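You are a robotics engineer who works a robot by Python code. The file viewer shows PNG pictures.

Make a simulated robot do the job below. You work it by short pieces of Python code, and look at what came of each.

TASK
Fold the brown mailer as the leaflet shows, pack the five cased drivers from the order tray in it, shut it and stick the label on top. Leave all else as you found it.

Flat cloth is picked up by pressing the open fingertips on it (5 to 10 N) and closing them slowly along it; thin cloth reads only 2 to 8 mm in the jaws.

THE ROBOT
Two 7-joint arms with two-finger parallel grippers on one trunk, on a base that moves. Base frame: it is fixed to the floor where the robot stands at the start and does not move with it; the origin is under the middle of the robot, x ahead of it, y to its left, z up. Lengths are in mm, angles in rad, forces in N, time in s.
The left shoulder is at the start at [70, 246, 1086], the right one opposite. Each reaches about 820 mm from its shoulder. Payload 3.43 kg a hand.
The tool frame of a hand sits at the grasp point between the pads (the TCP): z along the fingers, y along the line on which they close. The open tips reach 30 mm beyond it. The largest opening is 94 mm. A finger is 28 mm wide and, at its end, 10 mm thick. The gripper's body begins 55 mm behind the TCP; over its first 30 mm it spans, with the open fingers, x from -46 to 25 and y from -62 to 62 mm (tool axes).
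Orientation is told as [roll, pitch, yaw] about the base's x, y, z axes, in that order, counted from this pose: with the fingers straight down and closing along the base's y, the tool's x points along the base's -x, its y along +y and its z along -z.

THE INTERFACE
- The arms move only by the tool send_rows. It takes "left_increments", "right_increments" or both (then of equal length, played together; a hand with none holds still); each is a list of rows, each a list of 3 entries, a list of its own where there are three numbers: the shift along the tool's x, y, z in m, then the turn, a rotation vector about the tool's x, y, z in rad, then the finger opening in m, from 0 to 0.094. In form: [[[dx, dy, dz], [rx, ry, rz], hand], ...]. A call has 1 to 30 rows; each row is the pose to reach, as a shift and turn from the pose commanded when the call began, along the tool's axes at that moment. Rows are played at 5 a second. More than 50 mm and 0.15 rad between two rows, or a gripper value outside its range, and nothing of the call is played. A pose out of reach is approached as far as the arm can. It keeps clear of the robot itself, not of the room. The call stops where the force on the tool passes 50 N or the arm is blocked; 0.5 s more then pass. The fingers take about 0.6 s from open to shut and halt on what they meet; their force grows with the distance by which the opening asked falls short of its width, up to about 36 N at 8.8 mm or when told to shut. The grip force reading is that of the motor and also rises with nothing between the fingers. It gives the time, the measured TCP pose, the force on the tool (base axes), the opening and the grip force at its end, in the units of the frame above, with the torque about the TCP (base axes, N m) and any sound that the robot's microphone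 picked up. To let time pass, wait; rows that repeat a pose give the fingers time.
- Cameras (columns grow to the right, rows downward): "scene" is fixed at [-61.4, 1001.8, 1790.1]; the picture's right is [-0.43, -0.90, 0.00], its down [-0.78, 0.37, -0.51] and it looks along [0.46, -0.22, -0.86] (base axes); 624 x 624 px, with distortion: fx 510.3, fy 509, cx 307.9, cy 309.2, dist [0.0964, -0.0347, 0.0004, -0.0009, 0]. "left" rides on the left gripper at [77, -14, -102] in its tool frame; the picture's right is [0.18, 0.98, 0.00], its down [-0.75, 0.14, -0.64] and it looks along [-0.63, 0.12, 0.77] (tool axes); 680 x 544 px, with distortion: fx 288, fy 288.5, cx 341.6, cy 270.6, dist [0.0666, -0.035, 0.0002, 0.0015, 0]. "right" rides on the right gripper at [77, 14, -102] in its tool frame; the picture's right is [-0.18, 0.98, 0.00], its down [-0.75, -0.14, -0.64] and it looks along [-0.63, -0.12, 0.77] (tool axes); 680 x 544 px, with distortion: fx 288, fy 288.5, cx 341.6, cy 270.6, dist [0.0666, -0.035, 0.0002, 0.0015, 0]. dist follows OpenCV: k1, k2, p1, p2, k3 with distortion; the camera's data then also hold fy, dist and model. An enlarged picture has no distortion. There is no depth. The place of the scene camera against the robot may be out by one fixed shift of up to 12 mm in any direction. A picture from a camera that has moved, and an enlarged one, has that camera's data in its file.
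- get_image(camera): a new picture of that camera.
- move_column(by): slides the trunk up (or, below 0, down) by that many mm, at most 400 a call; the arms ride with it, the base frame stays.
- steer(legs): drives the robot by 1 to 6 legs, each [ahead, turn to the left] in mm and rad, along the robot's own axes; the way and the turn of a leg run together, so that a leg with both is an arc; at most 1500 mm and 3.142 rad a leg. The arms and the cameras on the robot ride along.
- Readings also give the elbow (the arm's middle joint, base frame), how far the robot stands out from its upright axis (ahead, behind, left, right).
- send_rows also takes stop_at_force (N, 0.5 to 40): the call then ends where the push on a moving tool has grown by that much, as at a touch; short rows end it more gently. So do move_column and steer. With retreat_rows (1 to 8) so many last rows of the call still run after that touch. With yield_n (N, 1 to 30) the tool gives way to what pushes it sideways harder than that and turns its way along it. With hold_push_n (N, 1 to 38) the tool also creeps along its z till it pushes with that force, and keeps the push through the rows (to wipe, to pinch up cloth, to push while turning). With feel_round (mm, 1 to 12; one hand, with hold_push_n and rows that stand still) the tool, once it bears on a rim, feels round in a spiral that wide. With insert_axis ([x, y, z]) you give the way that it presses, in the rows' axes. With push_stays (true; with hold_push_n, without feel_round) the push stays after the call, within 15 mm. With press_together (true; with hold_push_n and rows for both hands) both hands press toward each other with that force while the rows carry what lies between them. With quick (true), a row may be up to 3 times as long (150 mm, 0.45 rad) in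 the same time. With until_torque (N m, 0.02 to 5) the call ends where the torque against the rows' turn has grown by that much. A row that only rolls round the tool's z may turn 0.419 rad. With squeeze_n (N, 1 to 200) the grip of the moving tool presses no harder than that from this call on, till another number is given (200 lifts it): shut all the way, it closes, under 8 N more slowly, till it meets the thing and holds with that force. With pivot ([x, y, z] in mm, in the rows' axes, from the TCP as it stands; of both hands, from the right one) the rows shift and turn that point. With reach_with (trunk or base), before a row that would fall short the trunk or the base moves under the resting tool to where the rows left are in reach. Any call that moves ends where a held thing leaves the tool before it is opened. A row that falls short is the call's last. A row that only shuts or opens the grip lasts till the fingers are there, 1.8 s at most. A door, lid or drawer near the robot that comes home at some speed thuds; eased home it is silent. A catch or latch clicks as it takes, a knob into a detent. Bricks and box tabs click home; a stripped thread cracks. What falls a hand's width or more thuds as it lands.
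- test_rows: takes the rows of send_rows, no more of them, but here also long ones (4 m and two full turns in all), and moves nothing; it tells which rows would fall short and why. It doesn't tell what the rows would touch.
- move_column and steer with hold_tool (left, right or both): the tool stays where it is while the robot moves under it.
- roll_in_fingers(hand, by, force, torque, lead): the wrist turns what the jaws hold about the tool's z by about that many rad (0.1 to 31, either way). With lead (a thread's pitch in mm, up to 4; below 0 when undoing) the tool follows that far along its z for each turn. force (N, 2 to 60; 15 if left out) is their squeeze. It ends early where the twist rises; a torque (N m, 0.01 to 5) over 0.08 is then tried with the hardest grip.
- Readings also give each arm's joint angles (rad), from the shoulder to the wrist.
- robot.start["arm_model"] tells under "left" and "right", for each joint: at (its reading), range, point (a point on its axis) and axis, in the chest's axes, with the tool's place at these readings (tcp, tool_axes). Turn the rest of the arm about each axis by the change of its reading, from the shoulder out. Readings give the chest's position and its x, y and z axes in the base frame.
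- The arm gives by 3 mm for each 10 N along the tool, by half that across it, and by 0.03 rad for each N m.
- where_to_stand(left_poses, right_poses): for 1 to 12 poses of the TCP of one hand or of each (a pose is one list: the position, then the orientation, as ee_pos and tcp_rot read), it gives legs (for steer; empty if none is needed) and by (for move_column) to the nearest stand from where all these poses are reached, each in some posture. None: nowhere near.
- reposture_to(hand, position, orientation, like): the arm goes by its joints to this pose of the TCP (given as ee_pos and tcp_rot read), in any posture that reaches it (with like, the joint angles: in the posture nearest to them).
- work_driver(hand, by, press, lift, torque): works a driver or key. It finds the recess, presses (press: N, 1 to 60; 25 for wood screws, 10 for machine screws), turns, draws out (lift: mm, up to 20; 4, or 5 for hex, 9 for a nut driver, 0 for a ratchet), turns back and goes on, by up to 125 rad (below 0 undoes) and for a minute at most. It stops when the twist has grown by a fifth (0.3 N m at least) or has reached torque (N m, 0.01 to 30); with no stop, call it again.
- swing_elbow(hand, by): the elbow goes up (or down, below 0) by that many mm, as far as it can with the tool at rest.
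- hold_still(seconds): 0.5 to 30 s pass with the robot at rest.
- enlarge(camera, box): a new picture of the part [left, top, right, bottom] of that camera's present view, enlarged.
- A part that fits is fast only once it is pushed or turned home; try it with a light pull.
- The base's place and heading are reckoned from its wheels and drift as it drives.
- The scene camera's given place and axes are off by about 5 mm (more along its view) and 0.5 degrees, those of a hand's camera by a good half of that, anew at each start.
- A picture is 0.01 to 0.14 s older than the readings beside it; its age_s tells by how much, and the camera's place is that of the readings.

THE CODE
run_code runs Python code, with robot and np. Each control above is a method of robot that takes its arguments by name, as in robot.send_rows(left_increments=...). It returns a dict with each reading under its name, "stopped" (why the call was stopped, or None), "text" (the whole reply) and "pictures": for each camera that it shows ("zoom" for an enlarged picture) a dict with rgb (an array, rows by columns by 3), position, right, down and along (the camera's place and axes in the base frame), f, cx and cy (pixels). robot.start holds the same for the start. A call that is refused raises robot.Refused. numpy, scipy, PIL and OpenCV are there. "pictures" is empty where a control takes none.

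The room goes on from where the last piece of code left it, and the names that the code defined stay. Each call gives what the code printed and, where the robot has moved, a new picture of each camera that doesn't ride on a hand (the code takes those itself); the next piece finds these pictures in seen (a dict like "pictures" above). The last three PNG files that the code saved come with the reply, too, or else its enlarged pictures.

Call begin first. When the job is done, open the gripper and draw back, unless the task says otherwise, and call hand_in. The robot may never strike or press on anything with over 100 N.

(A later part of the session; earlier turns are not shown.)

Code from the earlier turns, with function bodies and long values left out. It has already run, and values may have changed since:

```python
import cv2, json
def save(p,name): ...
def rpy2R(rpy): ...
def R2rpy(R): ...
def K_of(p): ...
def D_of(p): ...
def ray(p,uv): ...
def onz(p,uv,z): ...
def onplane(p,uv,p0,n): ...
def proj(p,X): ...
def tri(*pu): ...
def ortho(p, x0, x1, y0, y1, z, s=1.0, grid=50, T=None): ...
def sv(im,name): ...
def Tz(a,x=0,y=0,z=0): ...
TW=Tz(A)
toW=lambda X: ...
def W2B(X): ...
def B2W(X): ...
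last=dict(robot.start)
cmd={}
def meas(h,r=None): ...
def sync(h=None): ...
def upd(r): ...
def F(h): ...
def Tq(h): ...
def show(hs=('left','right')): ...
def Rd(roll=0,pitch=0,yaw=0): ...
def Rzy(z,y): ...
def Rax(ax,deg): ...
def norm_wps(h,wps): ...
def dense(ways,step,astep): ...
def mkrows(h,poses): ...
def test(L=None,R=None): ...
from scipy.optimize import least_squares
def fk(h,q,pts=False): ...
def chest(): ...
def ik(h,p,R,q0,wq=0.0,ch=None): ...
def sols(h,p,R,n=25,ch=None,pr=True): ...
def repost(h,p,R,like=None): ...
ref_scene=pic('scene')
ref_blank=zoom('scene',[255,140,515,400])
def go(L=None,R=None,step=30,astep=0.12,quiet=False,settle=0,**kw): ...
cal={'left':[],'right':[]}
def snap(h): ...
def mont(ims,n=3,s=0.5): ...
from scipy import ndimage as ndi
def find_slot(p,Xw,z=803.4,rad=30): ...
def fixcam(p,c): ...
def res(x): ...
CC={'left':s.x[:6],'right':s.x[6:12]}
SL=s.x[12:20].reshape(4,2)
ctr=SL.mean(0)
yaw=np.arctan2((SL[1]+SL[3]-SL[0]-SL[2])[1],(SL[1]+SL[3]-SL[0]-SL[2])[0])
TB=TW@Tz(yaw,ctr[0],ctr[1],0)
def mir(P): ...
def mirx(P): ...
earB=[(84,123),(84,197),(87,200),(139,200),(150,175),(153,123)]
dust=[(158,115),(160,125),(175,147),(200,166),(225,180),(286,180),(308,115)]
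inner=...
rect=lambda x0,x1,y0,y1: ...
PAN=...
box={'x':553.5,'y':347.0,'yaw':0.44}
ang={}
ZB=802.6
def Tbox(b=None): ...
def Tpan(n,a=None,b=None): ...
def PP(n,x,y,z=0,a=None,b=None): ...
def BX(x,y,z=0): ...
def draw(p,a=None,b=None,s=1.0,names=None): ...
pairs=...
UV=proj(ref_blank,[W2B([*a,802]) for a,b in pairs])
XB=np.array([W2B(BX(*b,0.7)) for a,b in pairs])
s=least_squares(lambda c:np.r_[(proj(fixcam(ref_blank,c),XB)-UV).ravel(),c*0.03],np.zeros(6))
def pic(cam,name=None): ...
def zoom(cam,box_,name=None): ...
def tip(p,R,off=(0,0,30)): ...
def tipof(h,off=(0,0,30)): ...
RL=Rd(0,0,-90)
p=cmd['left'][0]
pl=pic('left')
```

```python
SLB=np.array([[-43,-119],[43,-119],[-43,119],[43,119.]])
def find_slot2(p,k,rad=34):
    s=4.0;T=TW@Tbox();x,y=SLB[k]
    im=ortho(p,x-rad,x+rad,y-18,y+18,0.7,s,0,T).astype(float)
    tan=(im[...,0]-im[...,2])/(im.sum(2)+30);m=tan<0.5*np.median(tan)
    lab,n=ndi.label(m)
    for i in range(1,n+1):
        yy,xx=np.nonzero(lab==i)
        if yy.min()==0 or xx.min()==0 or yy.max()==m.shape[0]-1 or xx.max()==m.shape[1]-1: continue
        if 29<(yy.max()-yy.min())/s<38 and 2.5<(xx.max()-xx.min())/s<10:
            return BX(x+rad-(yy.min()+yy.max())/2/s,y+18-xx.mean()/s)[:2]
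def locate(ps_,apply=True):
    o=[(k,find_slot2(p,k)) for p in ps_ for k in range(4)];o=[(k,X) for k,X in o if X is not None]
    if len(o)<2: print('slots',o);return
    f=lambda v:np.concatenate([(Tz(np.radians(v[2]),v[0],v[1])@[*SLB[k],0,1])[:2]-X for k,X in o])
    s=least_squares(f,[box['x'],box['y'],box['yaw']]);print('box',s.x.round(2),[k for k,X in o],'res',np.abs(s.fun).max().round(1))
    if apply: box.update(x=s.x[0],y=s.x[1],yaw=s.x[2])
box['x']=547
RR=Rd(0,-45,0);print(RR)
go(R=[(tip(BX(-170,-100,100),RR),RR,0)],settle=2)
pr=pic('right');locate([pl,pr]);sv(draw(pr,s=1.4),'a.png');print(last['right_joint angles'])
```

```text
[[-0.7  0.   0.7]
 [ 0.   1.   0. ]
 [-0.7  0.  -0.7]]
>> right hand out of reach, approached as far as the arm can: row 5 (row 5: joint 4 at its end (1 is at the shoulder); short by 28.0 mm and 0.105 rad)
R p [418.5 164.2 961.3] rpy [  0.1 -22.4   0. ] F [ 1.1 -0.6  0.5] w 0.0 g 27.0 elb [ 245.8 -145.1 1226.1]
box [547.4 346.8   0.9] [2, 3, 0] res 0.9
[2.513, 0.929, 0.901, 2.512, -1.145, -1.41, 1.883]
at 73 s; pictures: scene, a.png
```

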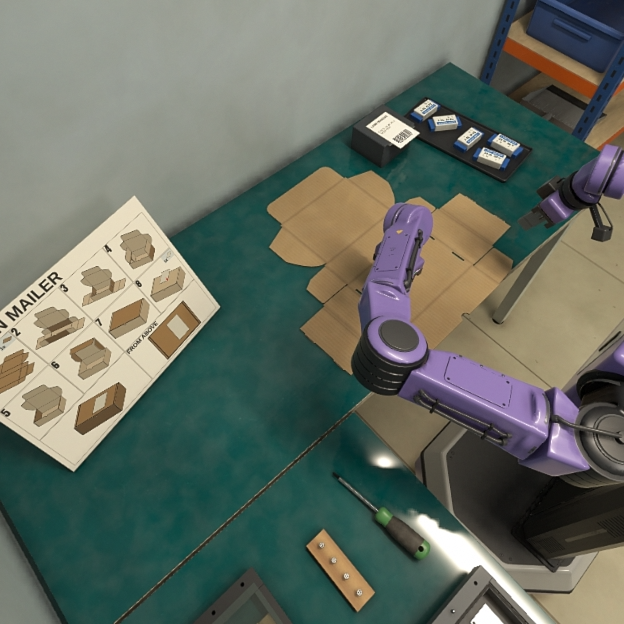

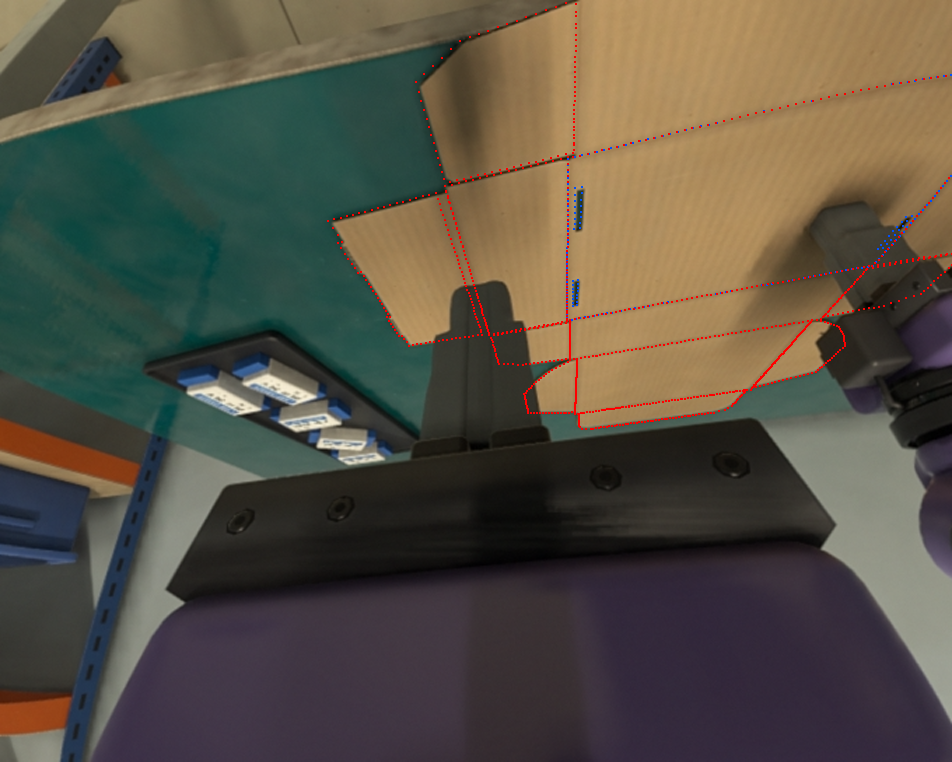

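```python
go(L=(tip(BX(20,60,20),RL),RL))
r=upd(robot.move_column(by=130,hold_tool='both'));sync();print(r['stopped'],last['chest position']);show()
RR=Rd(0,-20,60)
go(R=([470,170,900],RR,94),settle=2)
pr=pic('right','a.png');print(last['right_joint angles'])
```

```text
L p [565.6 409.9 853.8] rpy [  0.   -0.1 -90. ] F [-0.3  0.7 -0.2] w 0.0 g 28.2 elb [ 375.6  672.3 1123. ]
None [-56.7, 315.0, 1089.5]
L p [565.8 409.9 853.6] rpy [  0.    0.1 -90. ] F [ 0.9 -0.5  0. ] w 0.0 g 28.3 elb [ 377.   676.6 1122.8]
R p [419.8 163.8 961.6] rpy [  0.1 -22.4   0. ] F [0.4 0.2 0.1] w 0.0 g 27.4 elb [ 250.3 -144.2 1231.7]
R p [470.5 170.7 899.4] rpy [  0.1 -19.9  59.9] F [-0.  -0.1  0.3] w 93.4 g 0.1 elb [ 270.3 -165.3 1160.1]
[2.103, 1.047, 0.969, 2.251, -1.169, -1.133, 0.396]
at 76 s; pictures: scene, a.png
```

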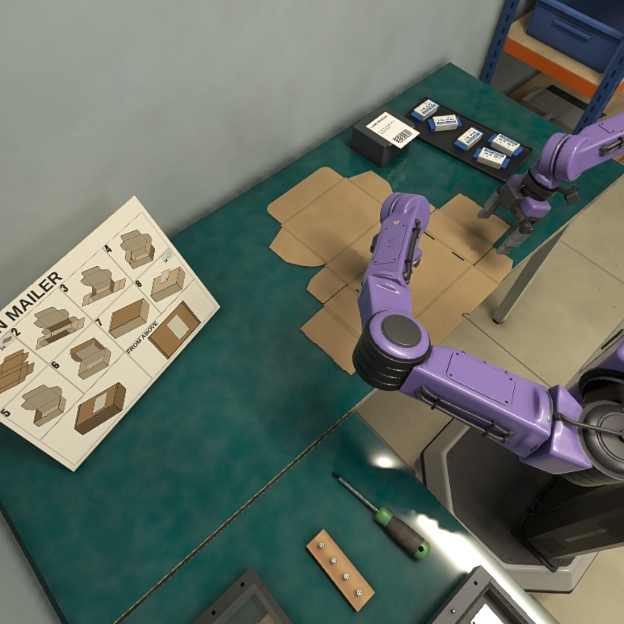

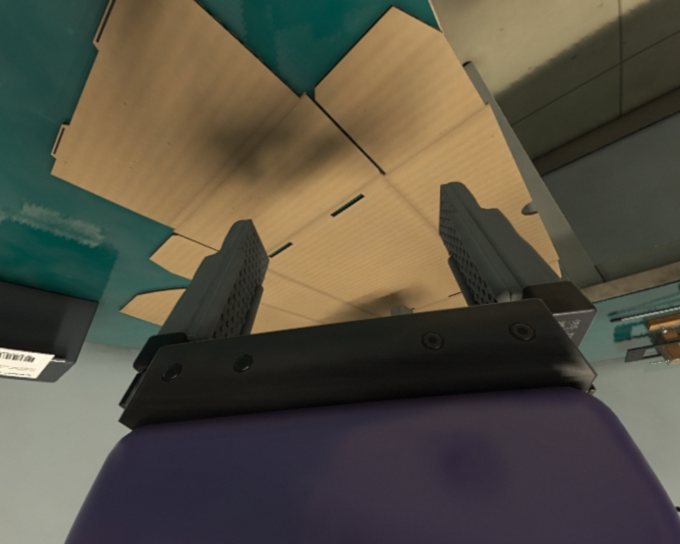

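```python
print(r['text'][-600:])
r=upd(robot.move_column(by=130));sync();print(r['stopped'],last['chest position']);show()
RR=Rd(0,-55,75)
go(L=([560,420,900],RL),R=([520,130,930],RR,94),settle=2)
pr=pic('right','a.png');print(last['right_joint angles'],last['left_joint angles'])
```

```text
ee_pos: [348.6, 285.5, 961.6]
right_tcp_rot: [0.001, -0.391, 0.315]
right_ft_force: [0.3, 0.3, 0.1]
right_torque: [0.0, -0.04, -0.02]
right_width: 0.0
right_grasp_force: 27.4
right_joint angles: [2.491, 0.927, 0.897, 2.512, -1.173, -1.405, 1.89]
right_elbow: [282.6, -59.8, 1231.7]
right hand out of reach, approached as far as the arm can: row 1
trunk travel left (down, up): [-673.0, 167.0]
robot x, y, heading: [-56.6, 315.8, 0.326]
stands out: [579.0, 272.0, 428.0, 539.0]
chest position: [-56.7, 315.0, 1089.5]
chest axes: [[0.947, 0.3212, -0.0002], [-0.3212, 0.947, 0.0], [0.0002, 0.0001, 1.0]]
None [-56.3, 315.7, 1221.8]
L p [566.5 408.6 983. ] rpy [  0.   -0.1 -90. ] F [ 0.3  0.3 -0.4] w 0.0 g 27.8 elb [ 376.   675.8 1255.6]
R p [ 470.7  170.2 1028.5] rpy [  0.1 -19.8  59.7] F [-0.2  0.5  1. ] w 93.4 g 0.1 elb [ 272.7 -164.9 1289. ]
L p [558.5 419.6 901.1] rpy [  0.1  -0.1 -90. ] F [0.8 0.2 0.3] w 0.0 g 27.9 elb [ 381.4  673.9 1217.5]
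R p [519.9 131.3 931. ] rpy [  0.1 -55.2  75.1] F [-0.2 -0.3 -0.2] w 93.4 g 0.0 elb [ 234.2 -189.5 1190.5]
[1.408, 1.241, 1.22, 1.878, -0.487, -0.621, -1.299] [1.592, 0.464, 1.168, 1.541, -1.145, -1.389, -0.12]
at 80 s; pictures: scene, a.png
```

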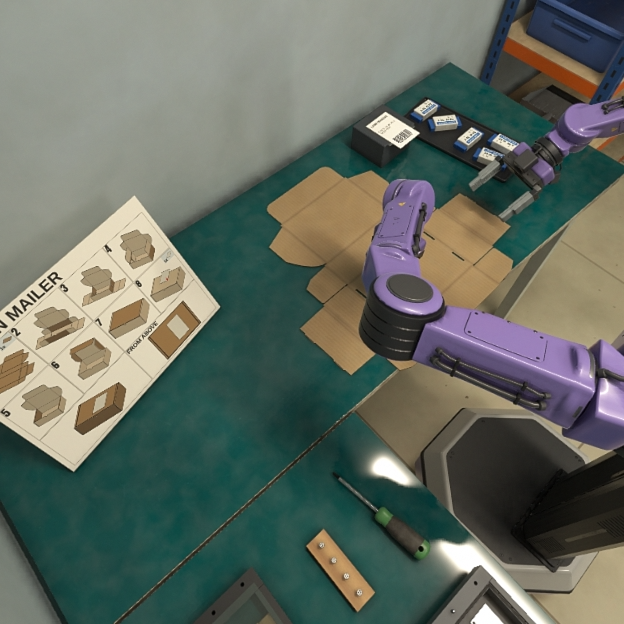

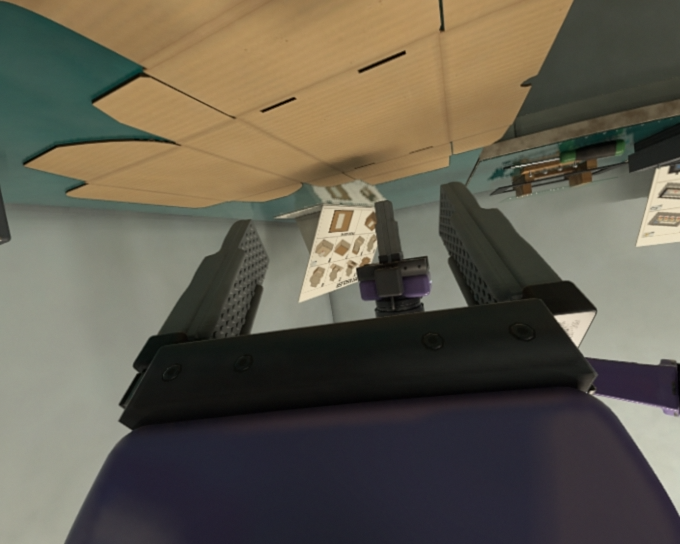

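```python
go(L=([560,420,880],RL,40),R=([540,130,1010],Rd(0,-70,90),94),settle=2)
def toolview(p,h,which):
    P,R=meas(h);T=np.eye(4)
    if which=='y': T[:3,:3]=np.stack([-R[:,2],R[:,1],np.cross(-R[:,2],R[:,1])],1)
    else: T[:3,:3]=np.stack([-R[:,2],R[:,0],np.cross(-R[:,2],R[:,0])],1)
    T[:3,3]=P;return ortho(p,-40,240,-120,120,0,3,20,TW@T)
z=zoom('right',[220,60,480,320]);a=toolview(z,'left','y')
go(L=([560,420,880],Rd(0,0,0),40),settle=2)
z=zoom('right',[220,60,480,320]);b=toolview(z,'left','x')
sv(np.hstack([a,b]),'a.png');pic('right','b.png')
```

```text
L p [559.4 419.5 879.9] rpy [  0.   -0.1 -90. ] F [ 1.3  1.1 -0.1] w 39.8 g 0.1 elb [ 378.1  672.6 1204.2]
R p [ 538.3  129.8 1009.9] rpy [ -0.7 -70.1  90.9] F [ 0.6  0.2 -0.1] w 93.4 g 0.1 elb [ 252.1 -183.9 1190.6]
L p [559.4 419.6 880.1] rpy [ 0.  -0.1  0. ] F [ 0.5  0.2 -0.9] w 39.8 g 0.0 elb [ 384.   656.  1236.6]
at 85 s; pictures: scene, a.png, b.png
```

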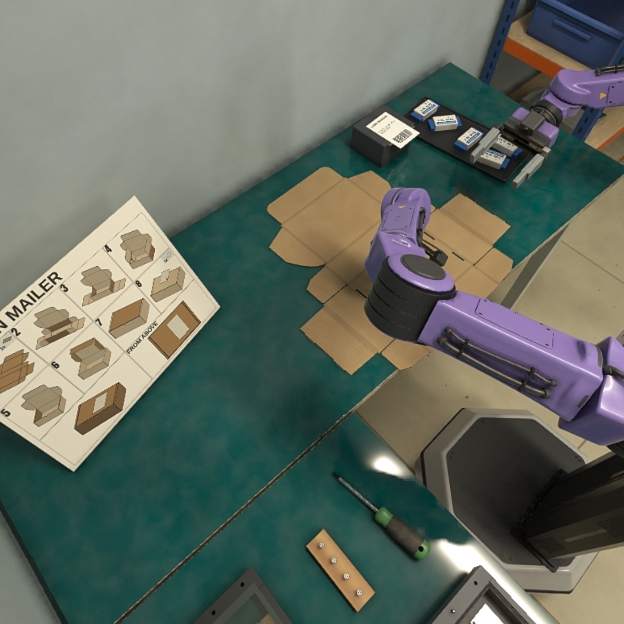

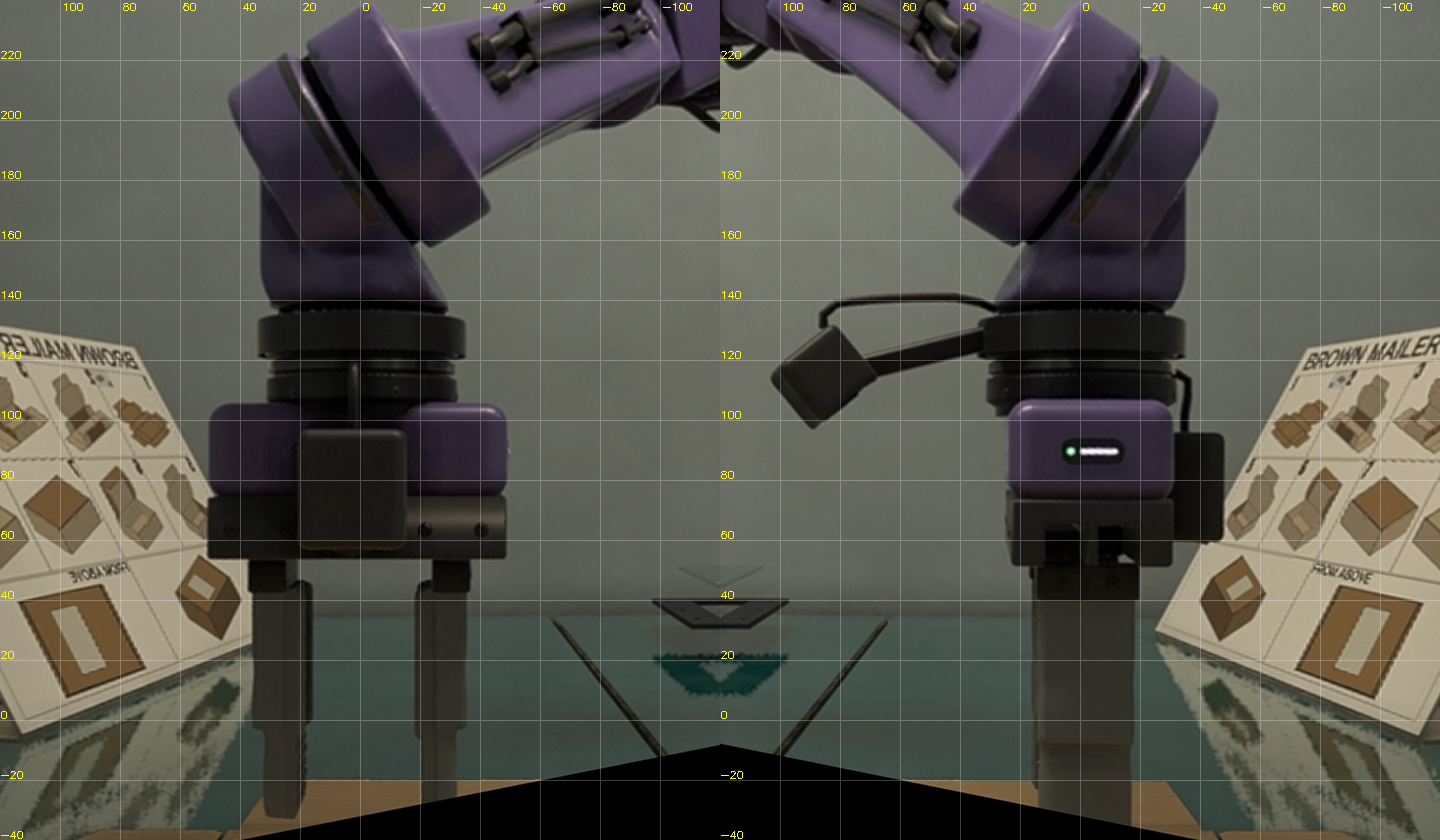

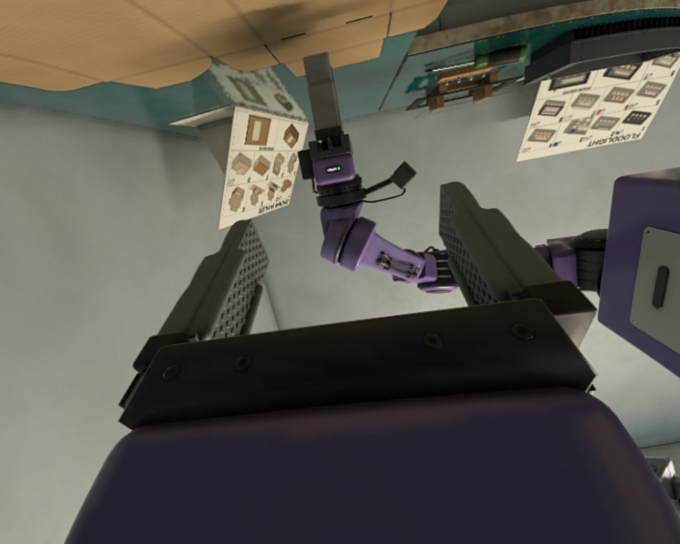

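```python
def Rbox(): return Rax([0,0,1],box['yaw'])
def press(h,xy,R,depth=4.5,g=0,up=40):
    k='L' if h=='left' else 'R'
    go(**{k:[(tip(BX(*xy,up),R),R,g),(tip(BX(*xy,8),R),R,g)]},quiet=True,settle=1)
    go(**{k:(tip(BX(*xy,0-depth),R),R)},step=4,settle=2)
def Fm(h,t=0.6):
    upd(robot.hold_still(seconds=t));return F(h)
RL=Rbox()@Rd(0,0,-90)
press('left',(10,60),RL)
RR=Rbox()@Rd(0,-45,0);OA=(-14,0,30)
go(R=[([450,180,960],RR,0),(tip(BX(-185,-60,60),RR,OA),RR,0),(tip(BX(-180,-60,-14),RR,OA),RR,0)],settle=2)
print(tipof('right',OA))
go(R=(tip(BX(-146,-60,-14),RR,OA),RR),step=6,stop_at_force=5)
print(tipof('right',OA))
pr=pic('right');sv(draw(pr,s=1.2),'a.png')
```

```text
L p [554.9 407.  832.4] rpy [  0.1  -0.  -88.9] F [-1.2  1.6  9.5] w 0.0 g 27.7 elb [ 385.5  648.8 1181.6]
R p [334.7 283.2 799.1] rpy [ -0.3 -45.1   1.4] F [0.6 0.6 0. ] w 0.0 g 27.9 elb [248.7 -45.7 992.5]
[365.8 283.8 787.8]
R p [369.1 283.5 802. ] rpy [ -0.3 -45.1   1.4] F [-0.2 -0.3 -0.1] w 0.0 g 28.4 elb [ 287.7  -39.4 1019. ]
[400.2 284.1 790.7]
at 98 s; pictures: scene, a.png
```

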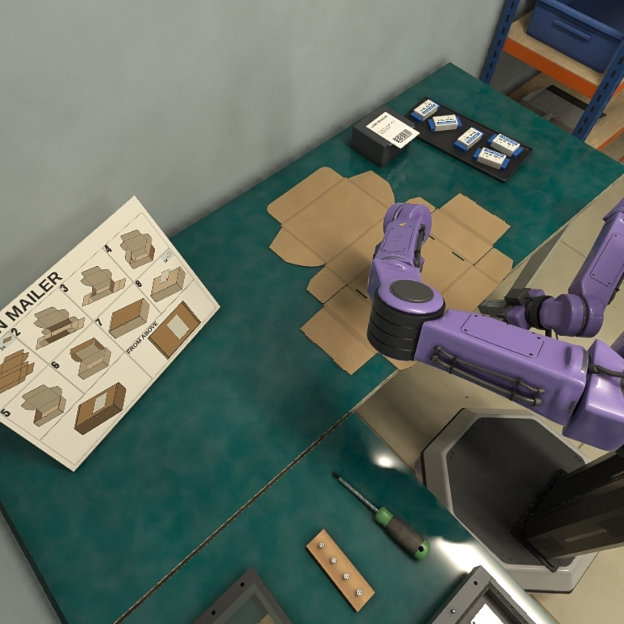

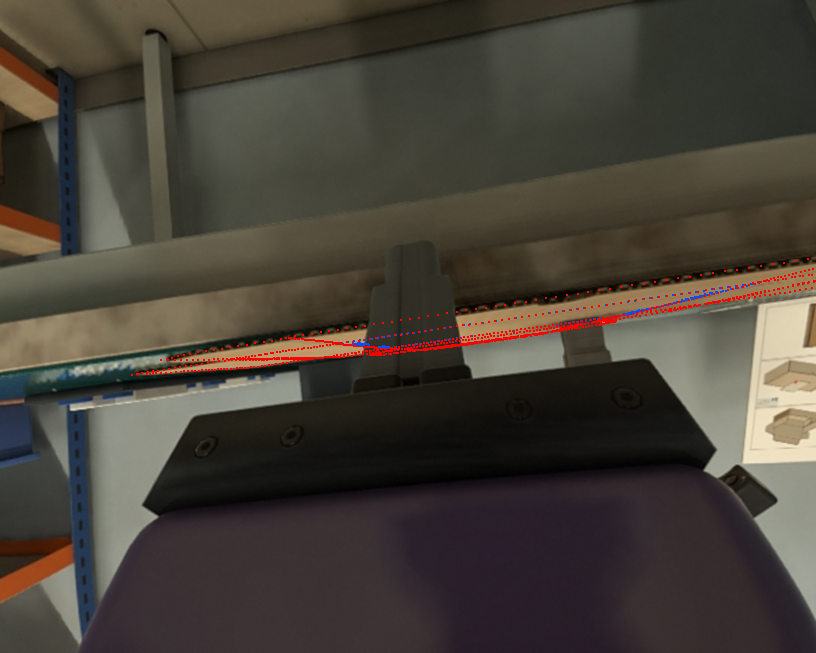

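```python
def arcF(th,r,y=-60): 
    t=np.radians(th);return BX(-81-r*np.cos(t),y,r*np.sin(t))
go(R=(tip(BX(-146,-60,8),RR,OA),RR),step=5,quiet=True);print(0,Fm('right'),Fm('left'))
for th in (20,35,50,65,80,90):
    go(R=[(tip(arcF(t,65-8*t/90),RR,OA),RR) for t in (th-7,th)],step=8,quiet=True)
    print(th,Fm('right'),F('left'),tipof('right',OA))
pl=pic('left');ang={'F':90};sv(draw(pl,s=1.2),'a.png')
go(R=[(tip(arcF(t,60),RR,OA)+[-3,0,0],RR) for t in (75,60)]+[(tip(BX(-170,-60,70),RR,OA),RR)],step=8,quiet=True);Fm('right',1.5)
pl=pic('left');sv(draw(pl,s=1.2),'b.png');pr=pic('right');sv(draw(pr,s=1.2),'c.png')
```

```text
0 [-0.6 -1.1 -2.6] [-0.3  0.4  8.2]
20 [-4.9 -2.8 -3.5] [1.1 1.  9.3] [404.  283.8 825.3]
35 [-3.9 -1.7 -3.3] [ 1.9 -0.2 10.5] [413.7 283.6 838.4]
50 [-4.3 -0.8 -1.3] [ 2.2 -1.6  8.7] [425.8 284.8 849.6]
65 [-3.   0.  -2.1] [ 4.5 -3.1  8.4] [439.5 284.3 856.8]
80 [-4.1 -0.3  1.2] [ 4.3 -2.8  7.2] [452.6 285.4 861. ]
90 [-3.8  1.2 -1.4] [ 4.1 -2.3  7.3] [462.7 285.7 861.4]
at 115 s; pictures: scene, a.png, b.png, c.png
```

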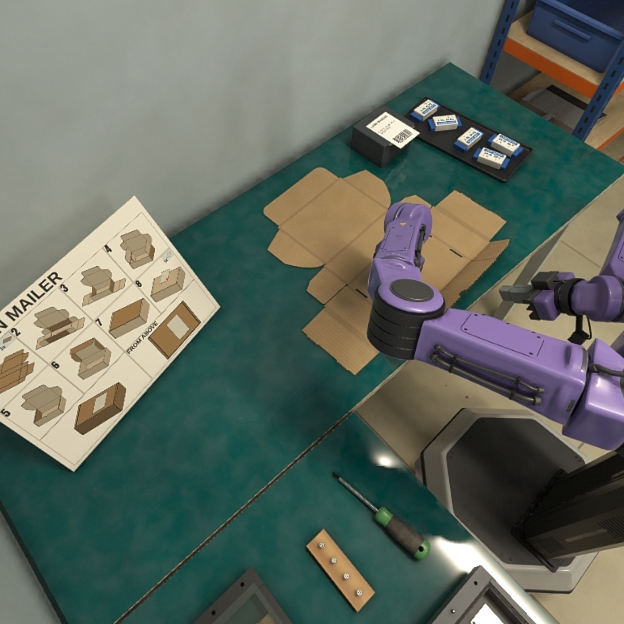

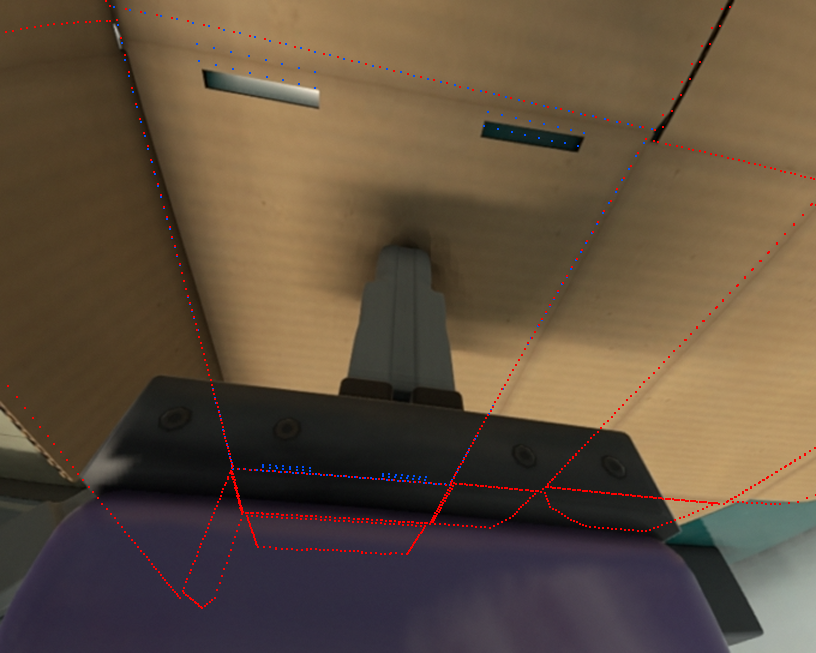

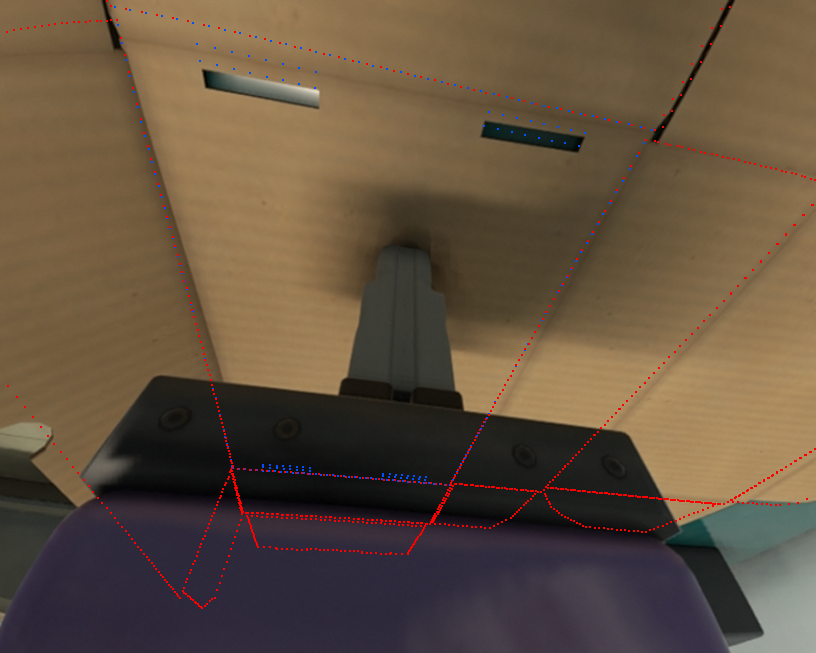

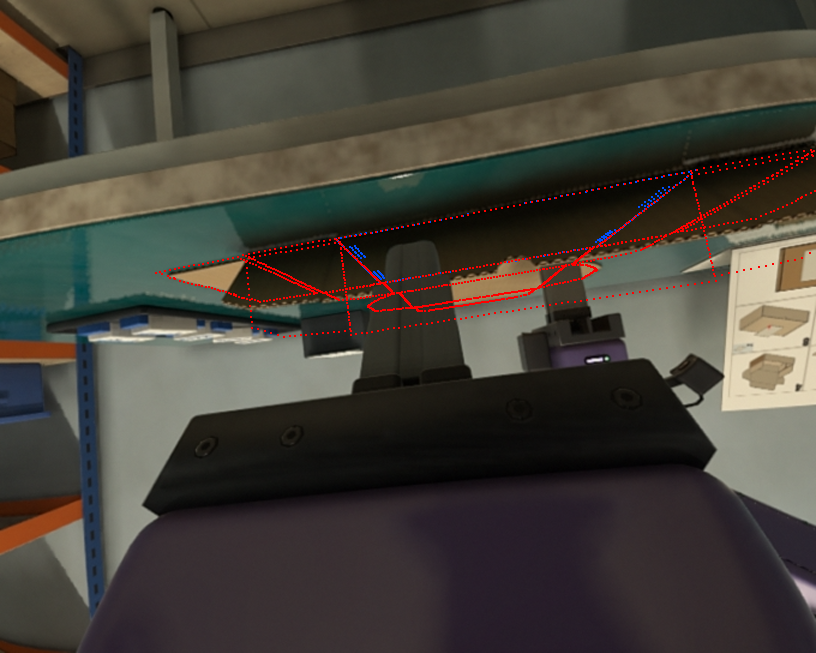

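```python
zs=zoom('scene',[255,140,515,400]);locate([pl,zs])
def fitang(items,names,pose=False,pr_=True):
    # items: (pic, uv, panel, (x,y))
    def mk(v):
        a=dict(ang);a.update(zip(names,v));b=dict(box)
        if pose: b.update(x=v[-3],y=v[-2],yaw=v[-1])
        return a,b
    def f(v):
        a,b=mk(v);return np.concatenate([proj(p,W2B(PP(n,*xy,a=a,b=b)))[0]-np.array(uv) for p,uv,n,xy in items])
    s=least_squares(f,[ang.get(n,0) for n in names]+([box['x'],box['y'],box['yaw']] if pose else []))
    a,b=mk(s.x);ang.update(a);box.update(b)
    if pr_: print({n:round(ang[n],1) for n in names},{k:round(v,1) for k,v in box.items()},'res',s.fun)
fitang([(pr,(222/1.2,299/1.2),'eFR',(-139,-200))],['F'])
sv(draw(pr,s=1.2),'a.png');sv(draw(zs,s=1.5),'b.png')
```

```text
box [552.5 344.3   3.1] [2, 3, 0, 3] res 0.9
{'F': np.float64(46.5)} {'x': np.float64(552.5), 'y': np.float64(344.3), 'yaw': np.float64(3.1)} res [-4.2  3.1]
at 115 s; pictures: a.png, b.png
```

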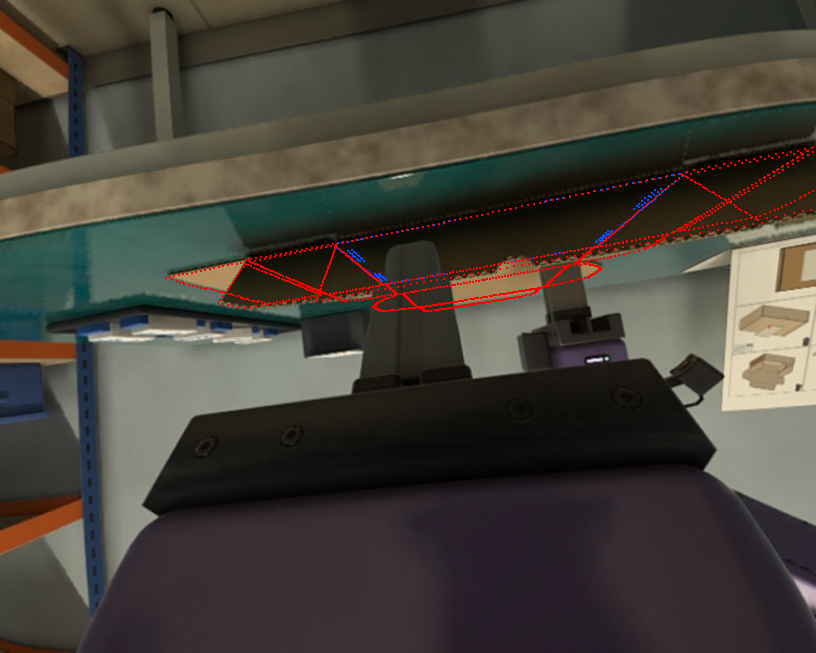

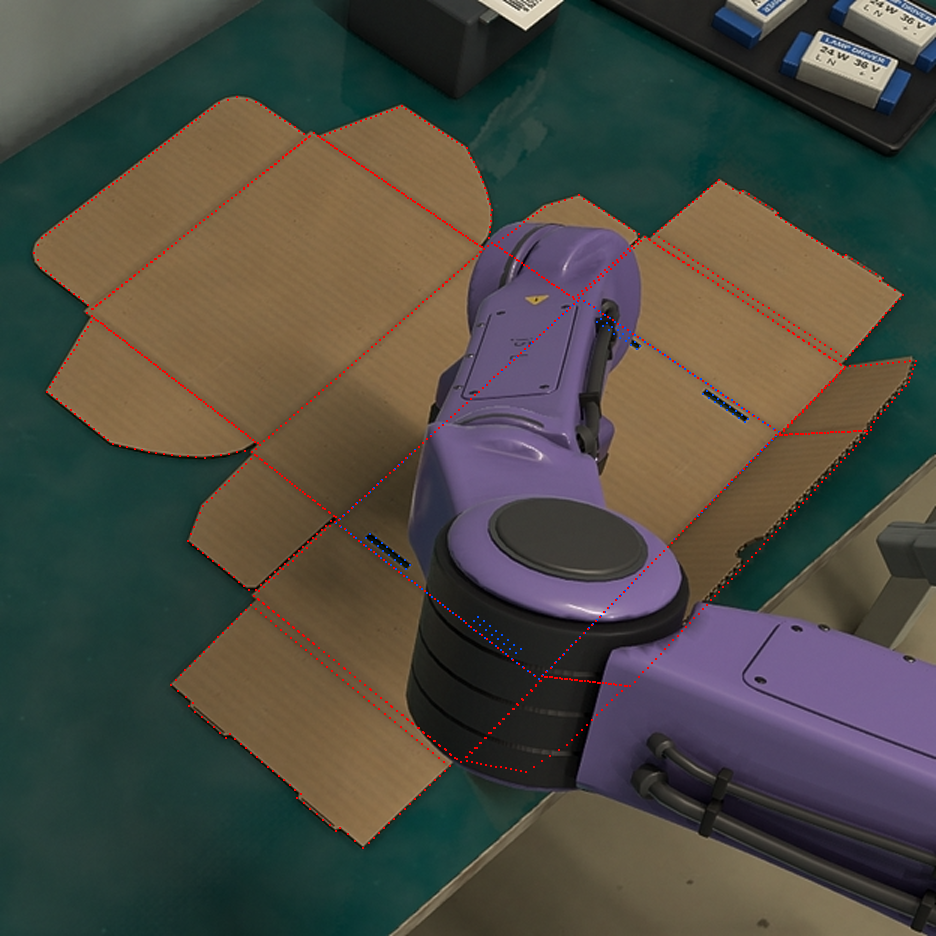

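```python
go(L=(tip(BX(10,60,40),RL),RL),quiet=True)
RL=Rbox()@Rd(0,0,-180)
go(L=[(tip(BX(15,30,50),RL),Rbox()@Rd(0,0,-135),80)],quiet=True)
press('left',(15,0),RL,depth=7.5,g=80,up=50)
RR=Rbox()@Rd(0,-45,0)
def foldF(thmax,th0=40,r=57,y=0):
    go(R=[(tip(arcF(th0-10,r+25,y)+[-15,0,0],RR,OA),RR,0),(tip(arcF(th0-10,r,y),RR,OA),RR,0)],step=15,quiet=True)
    for t0 in range(th0,thmax,20):
        t1=min(t0+20,thmax)
        go(R=[(tip(arcF(t,r,y),RR,OA),RR) for t in np.linspace(t0,t1,4)],step=8,quiet=True)
        print(t1,Fm('right'),F('left'),tipof('right',OA))
foldF(130)
pl=pic('left');locate([pl]);ang['F']=130;sv(draw(pl,s=1.2),'a.png')
go(R=[(tip(arcF(t,57,0),RR,OA)+[-2,0,0],RR) for t in (115,100,85,70,55)]+[(tip(BX(-170,0,70),RR,OA),RR)],step=8,quiet=True);Fm('right',1.5)
ang['F']=90
pl=pic('left');sv(draw(pl,s=1.2),'b.png');pr=pic('right');sv(draw(pr,s=1.2),'c.png')
```

```text
L p [565.1 345.1 833.3] rpy [   0.1    0.  -176.7] F [-0.9  2.4 15.7] w 80.0 g 0.1 elb [ 388.3  604.7 1143.4]
60 [-1.8 -0.  -0.6] [-1.1  2.5 15.3] [441.3 337.9 853.4]
80 [-3.2 -1.2 -0.9] [-0.4  2.3 14.7] [458.4 339.4 860.5]
100 [-4.1 -0.1 -0.8] [-0.4  1.9 13.8] [479.2 340.7 861.2]
120 [-3.   2.   1.9] [ 0.2  1.9 14.3] [497.5 341.5 855.7]
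130 [-1.8  0.2  5.1] [ 0.6  1.  14.3] [505.3 341.9 849.6]
slots [(3, array([589.4, 465.1]))]
at 139 s; pictures: scene, a.png, b.png, c.png
```

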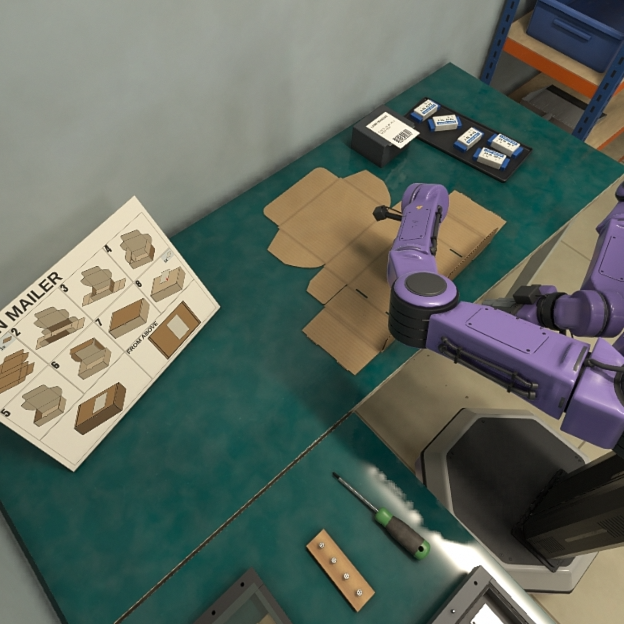

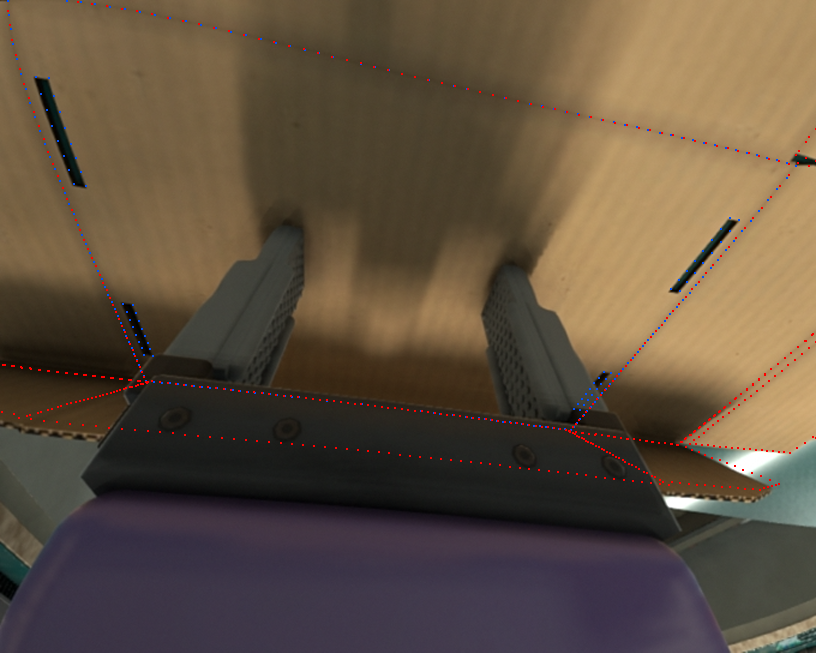

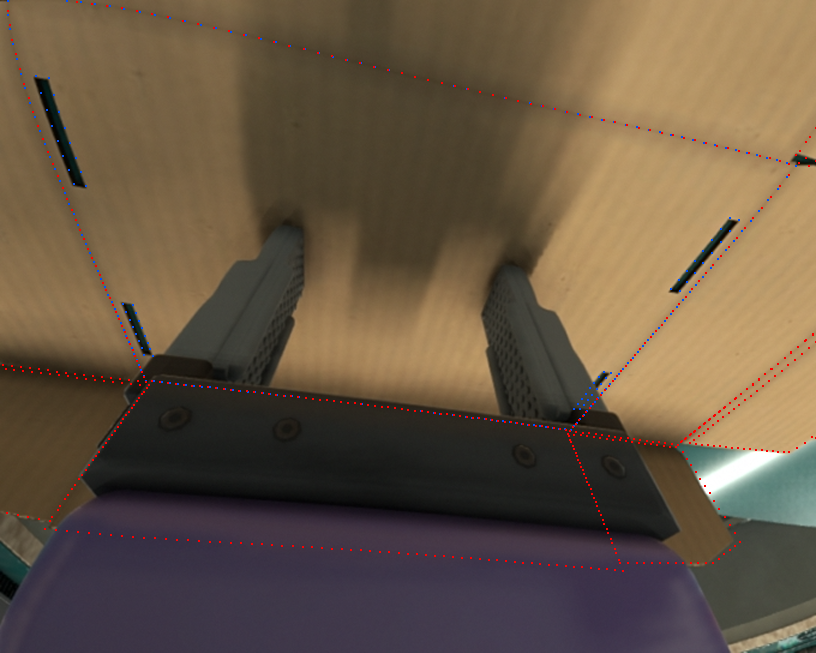

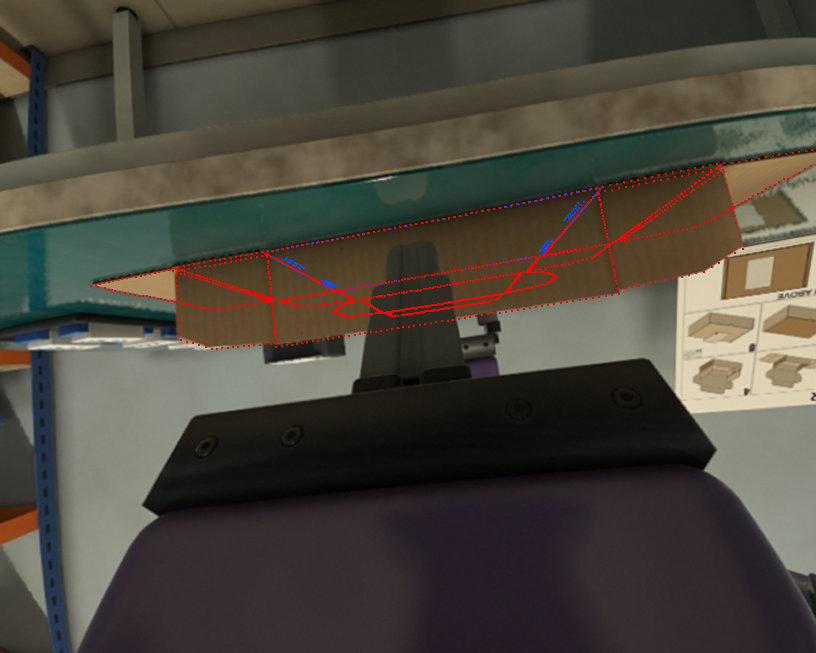

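```python
go(L=(tip(BX(15,0,110),RL),RL),R=([430,120,930],Rd(0,-20,0)),quiet=True)
z1=zoom('scene',[450,200,530,280]);Fm('left',15);z2=zoom('scene',[450,200,530,280])
sv(np.hstack([draw(z1),draw(z2)]),'a.png')
```

```text
at 157 s; pictures: scene, a.png
```

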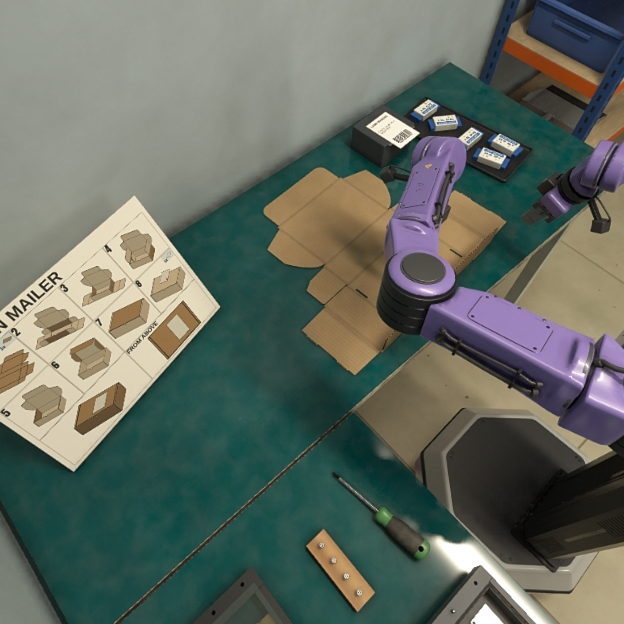

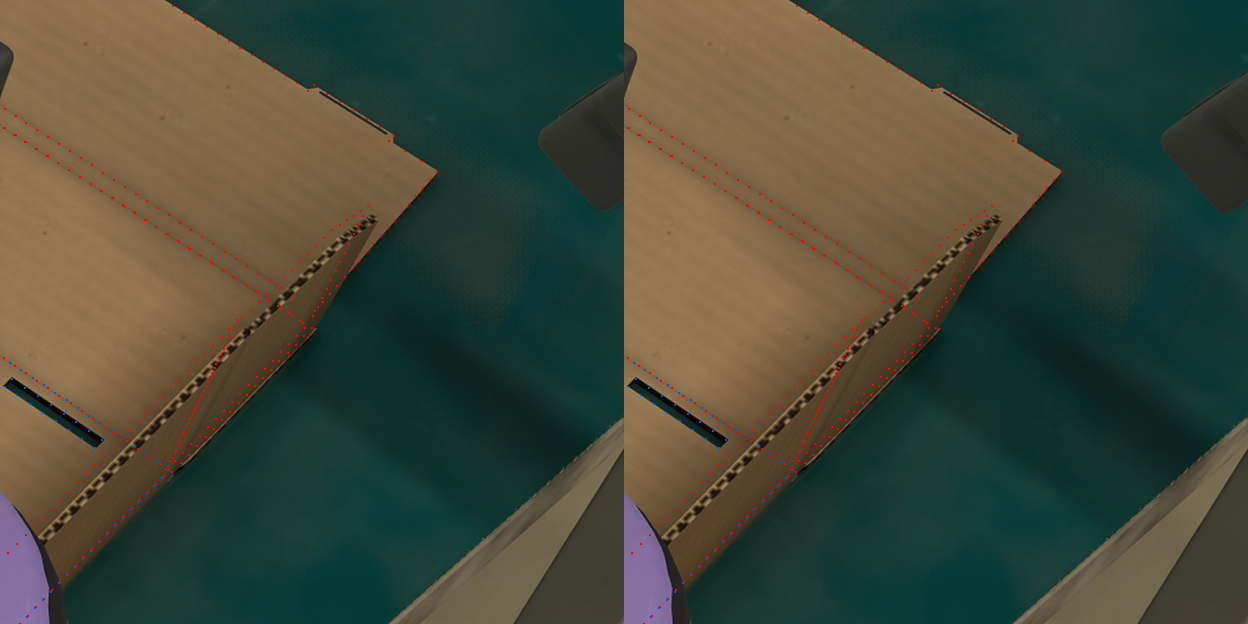

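```python
ang['F']=88
RL=Rbox()@Rd(0,0,-90)
go(L=[(tip(BX(-30,0,110),RL),Rbox()@Rd(0,0,-135),40),(tip(BX(-83,0,110),RL),RL,40)],quiet=True)
go(L=(tip(BX(-83,0,35),RL),RL),step=12,settle=2)
go(L=(None,None,0),squeeze_n=20,settle=3)
def carry(h,newbox,lift=2,step=8,**kw):
    T0=Tbox();nb=dict(box);nb.update(newbox);D=Tbox(nb)@np.linalg.inv(T0)
    p,R=cmd[h];p1=D[:3,:3]@p+D[:3,3];R1=D[:3,:3]@R;up=np.array([0,0,lift])
    go(**{'L' if h=='left' else 'R':[(p+up,R),(p1+up,R1),(p1,R1)]},step=step,astep=0.04,settle=2,**kw);box.update(nb)
carry('left',dict(x=498,y=335,yaw=0))
go(L=(None,None,40),settle=2,quiet=True);go(L=(cmd['left'][0]+[0,0,90],None),quiet=True)
RL=Rd(0,15,0)
go(L=([500,440,980],RL,94),R=([480,170,980],RL,94),settle=2)
pl=pic('left');pr=pic('right');locate([pl,pr]);sv(draw(pl,s=1.2),'a.png');sv(draw(pr,s=1.2),'b.png')
```

```text
L p [468.1 339.8 867.4] rpy [  0.4  -0.1 -86.9] F [ 0.4  0.9 -0.2] w 40.2 g 0.1 elb [ 393.7  622.8 1221.7]
L p [468.6 339.9 867.8] rpy [  0.4  -0.1 -86.9] F [0.7 0.6 2. ] w 7.2 g 28.4 elb [ 393.7  622.8 1221.7]
L p [414.8 335.6 869.2] rpy [  0.1  -0.1 -89.8] F [0.2 0.3 0. ] w 7.1 g 28.5 elb [ 395.8  624.  1225.6]
L p [498.9 440.5 981. ] rpy [-0.2 15.   0.1] F [-0.2 -0.  -0.5] w 93.4 g 0.1 elb [ 361.6  670.3 1320.8]
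R p [477.8 170.3 980.7] rpy [ 0.2 14.9  0.4] F [-0.4  0.   0.2] w 94.0 g 0.0 elb [ 337.1 -107.2 1164.5]
box [495.6 335.3  -0.1] [0, 2, 3, 0, 1] res 0.8
at 173 s; pictures: scene, a.png, b.png
```

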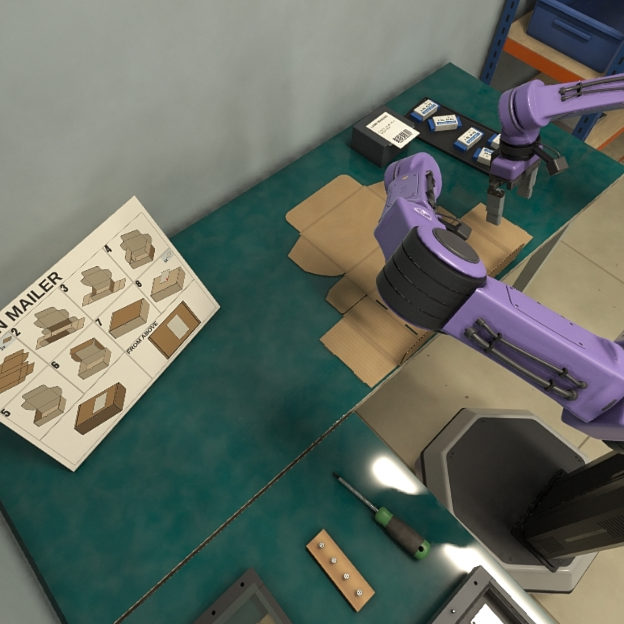

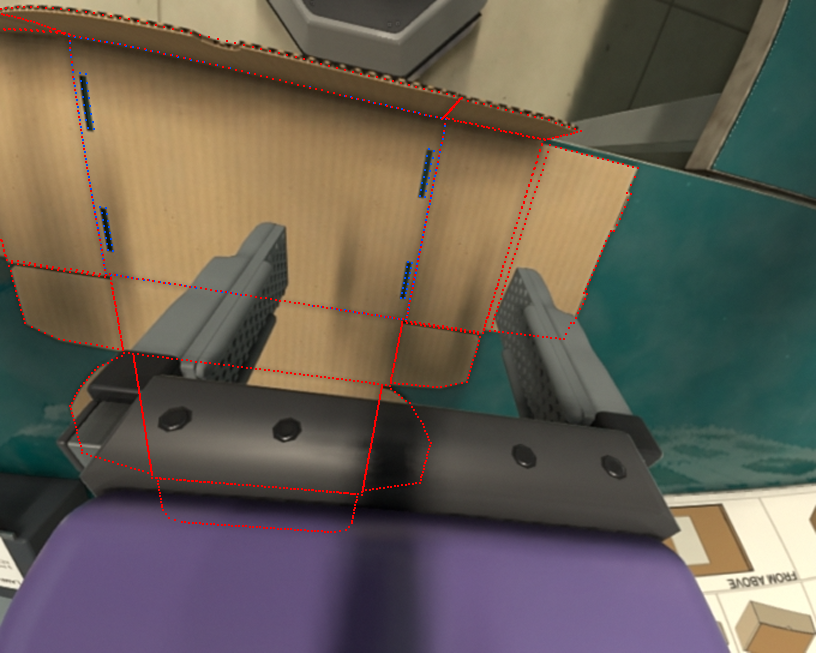

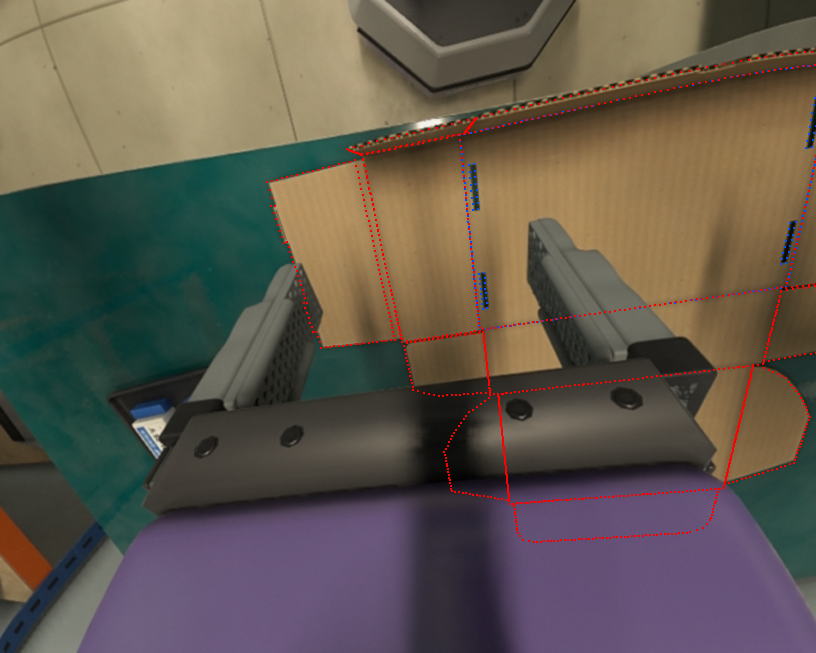

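```python
r=upd(robot.steer(legs=[[75,0]]));sync();print(r['stopped'],B2W([*last['robot x, y, heading'][:2],0]),last['robot x, y, heading'])
r=upd(robot.move_column(by=-50));sync()
RL=Rd(0,15,0)
go(L=([510,440,980],RL,94),R=([510,220,980],RL,94),settle=3)
pl=pic('left');pr=pic('right');locate([pl,pr])
zs=zoom('scene',[270,150,530,410]);locate([zs],False);sv(draw(zs,s=1.3),'a.png')
print(last['chest position'],last['left_joint angles'],last['right_joint angles'])
```

```text
None [115.7 315.7   0. ] [12.5, 336.0, 0.322]
L p [509.8 439.6 980.8] rpy [-0.2 15.   0. ] F [ 0.1 -0.   0.4] w 93.4 g 0.0 elb [ 403.   697.2 1313.4]
R p [511.3 219.6 979.6] rpy [-0.2 15.  -0.2] F [-0.1 -0.1  0.5] w 94.0 g 0.1 elb [ 433.3  -87.6 1144.9]
box [497.  334.6   0.1] [0, 1, 2, 3, 0, 1] res 1.0
box [495.4 335.7   0.2] [0, 1] res 0.2
[14.7, 338.6, 1171.9] [2.218, 0.543, 0.846, 1.983, -0.494, -1.419, 1.415] [1.44, 0.703, 1.681, 1.965, -0.674, -2.117, 2.023]
at 178 s; pictures: scene, a.png
```

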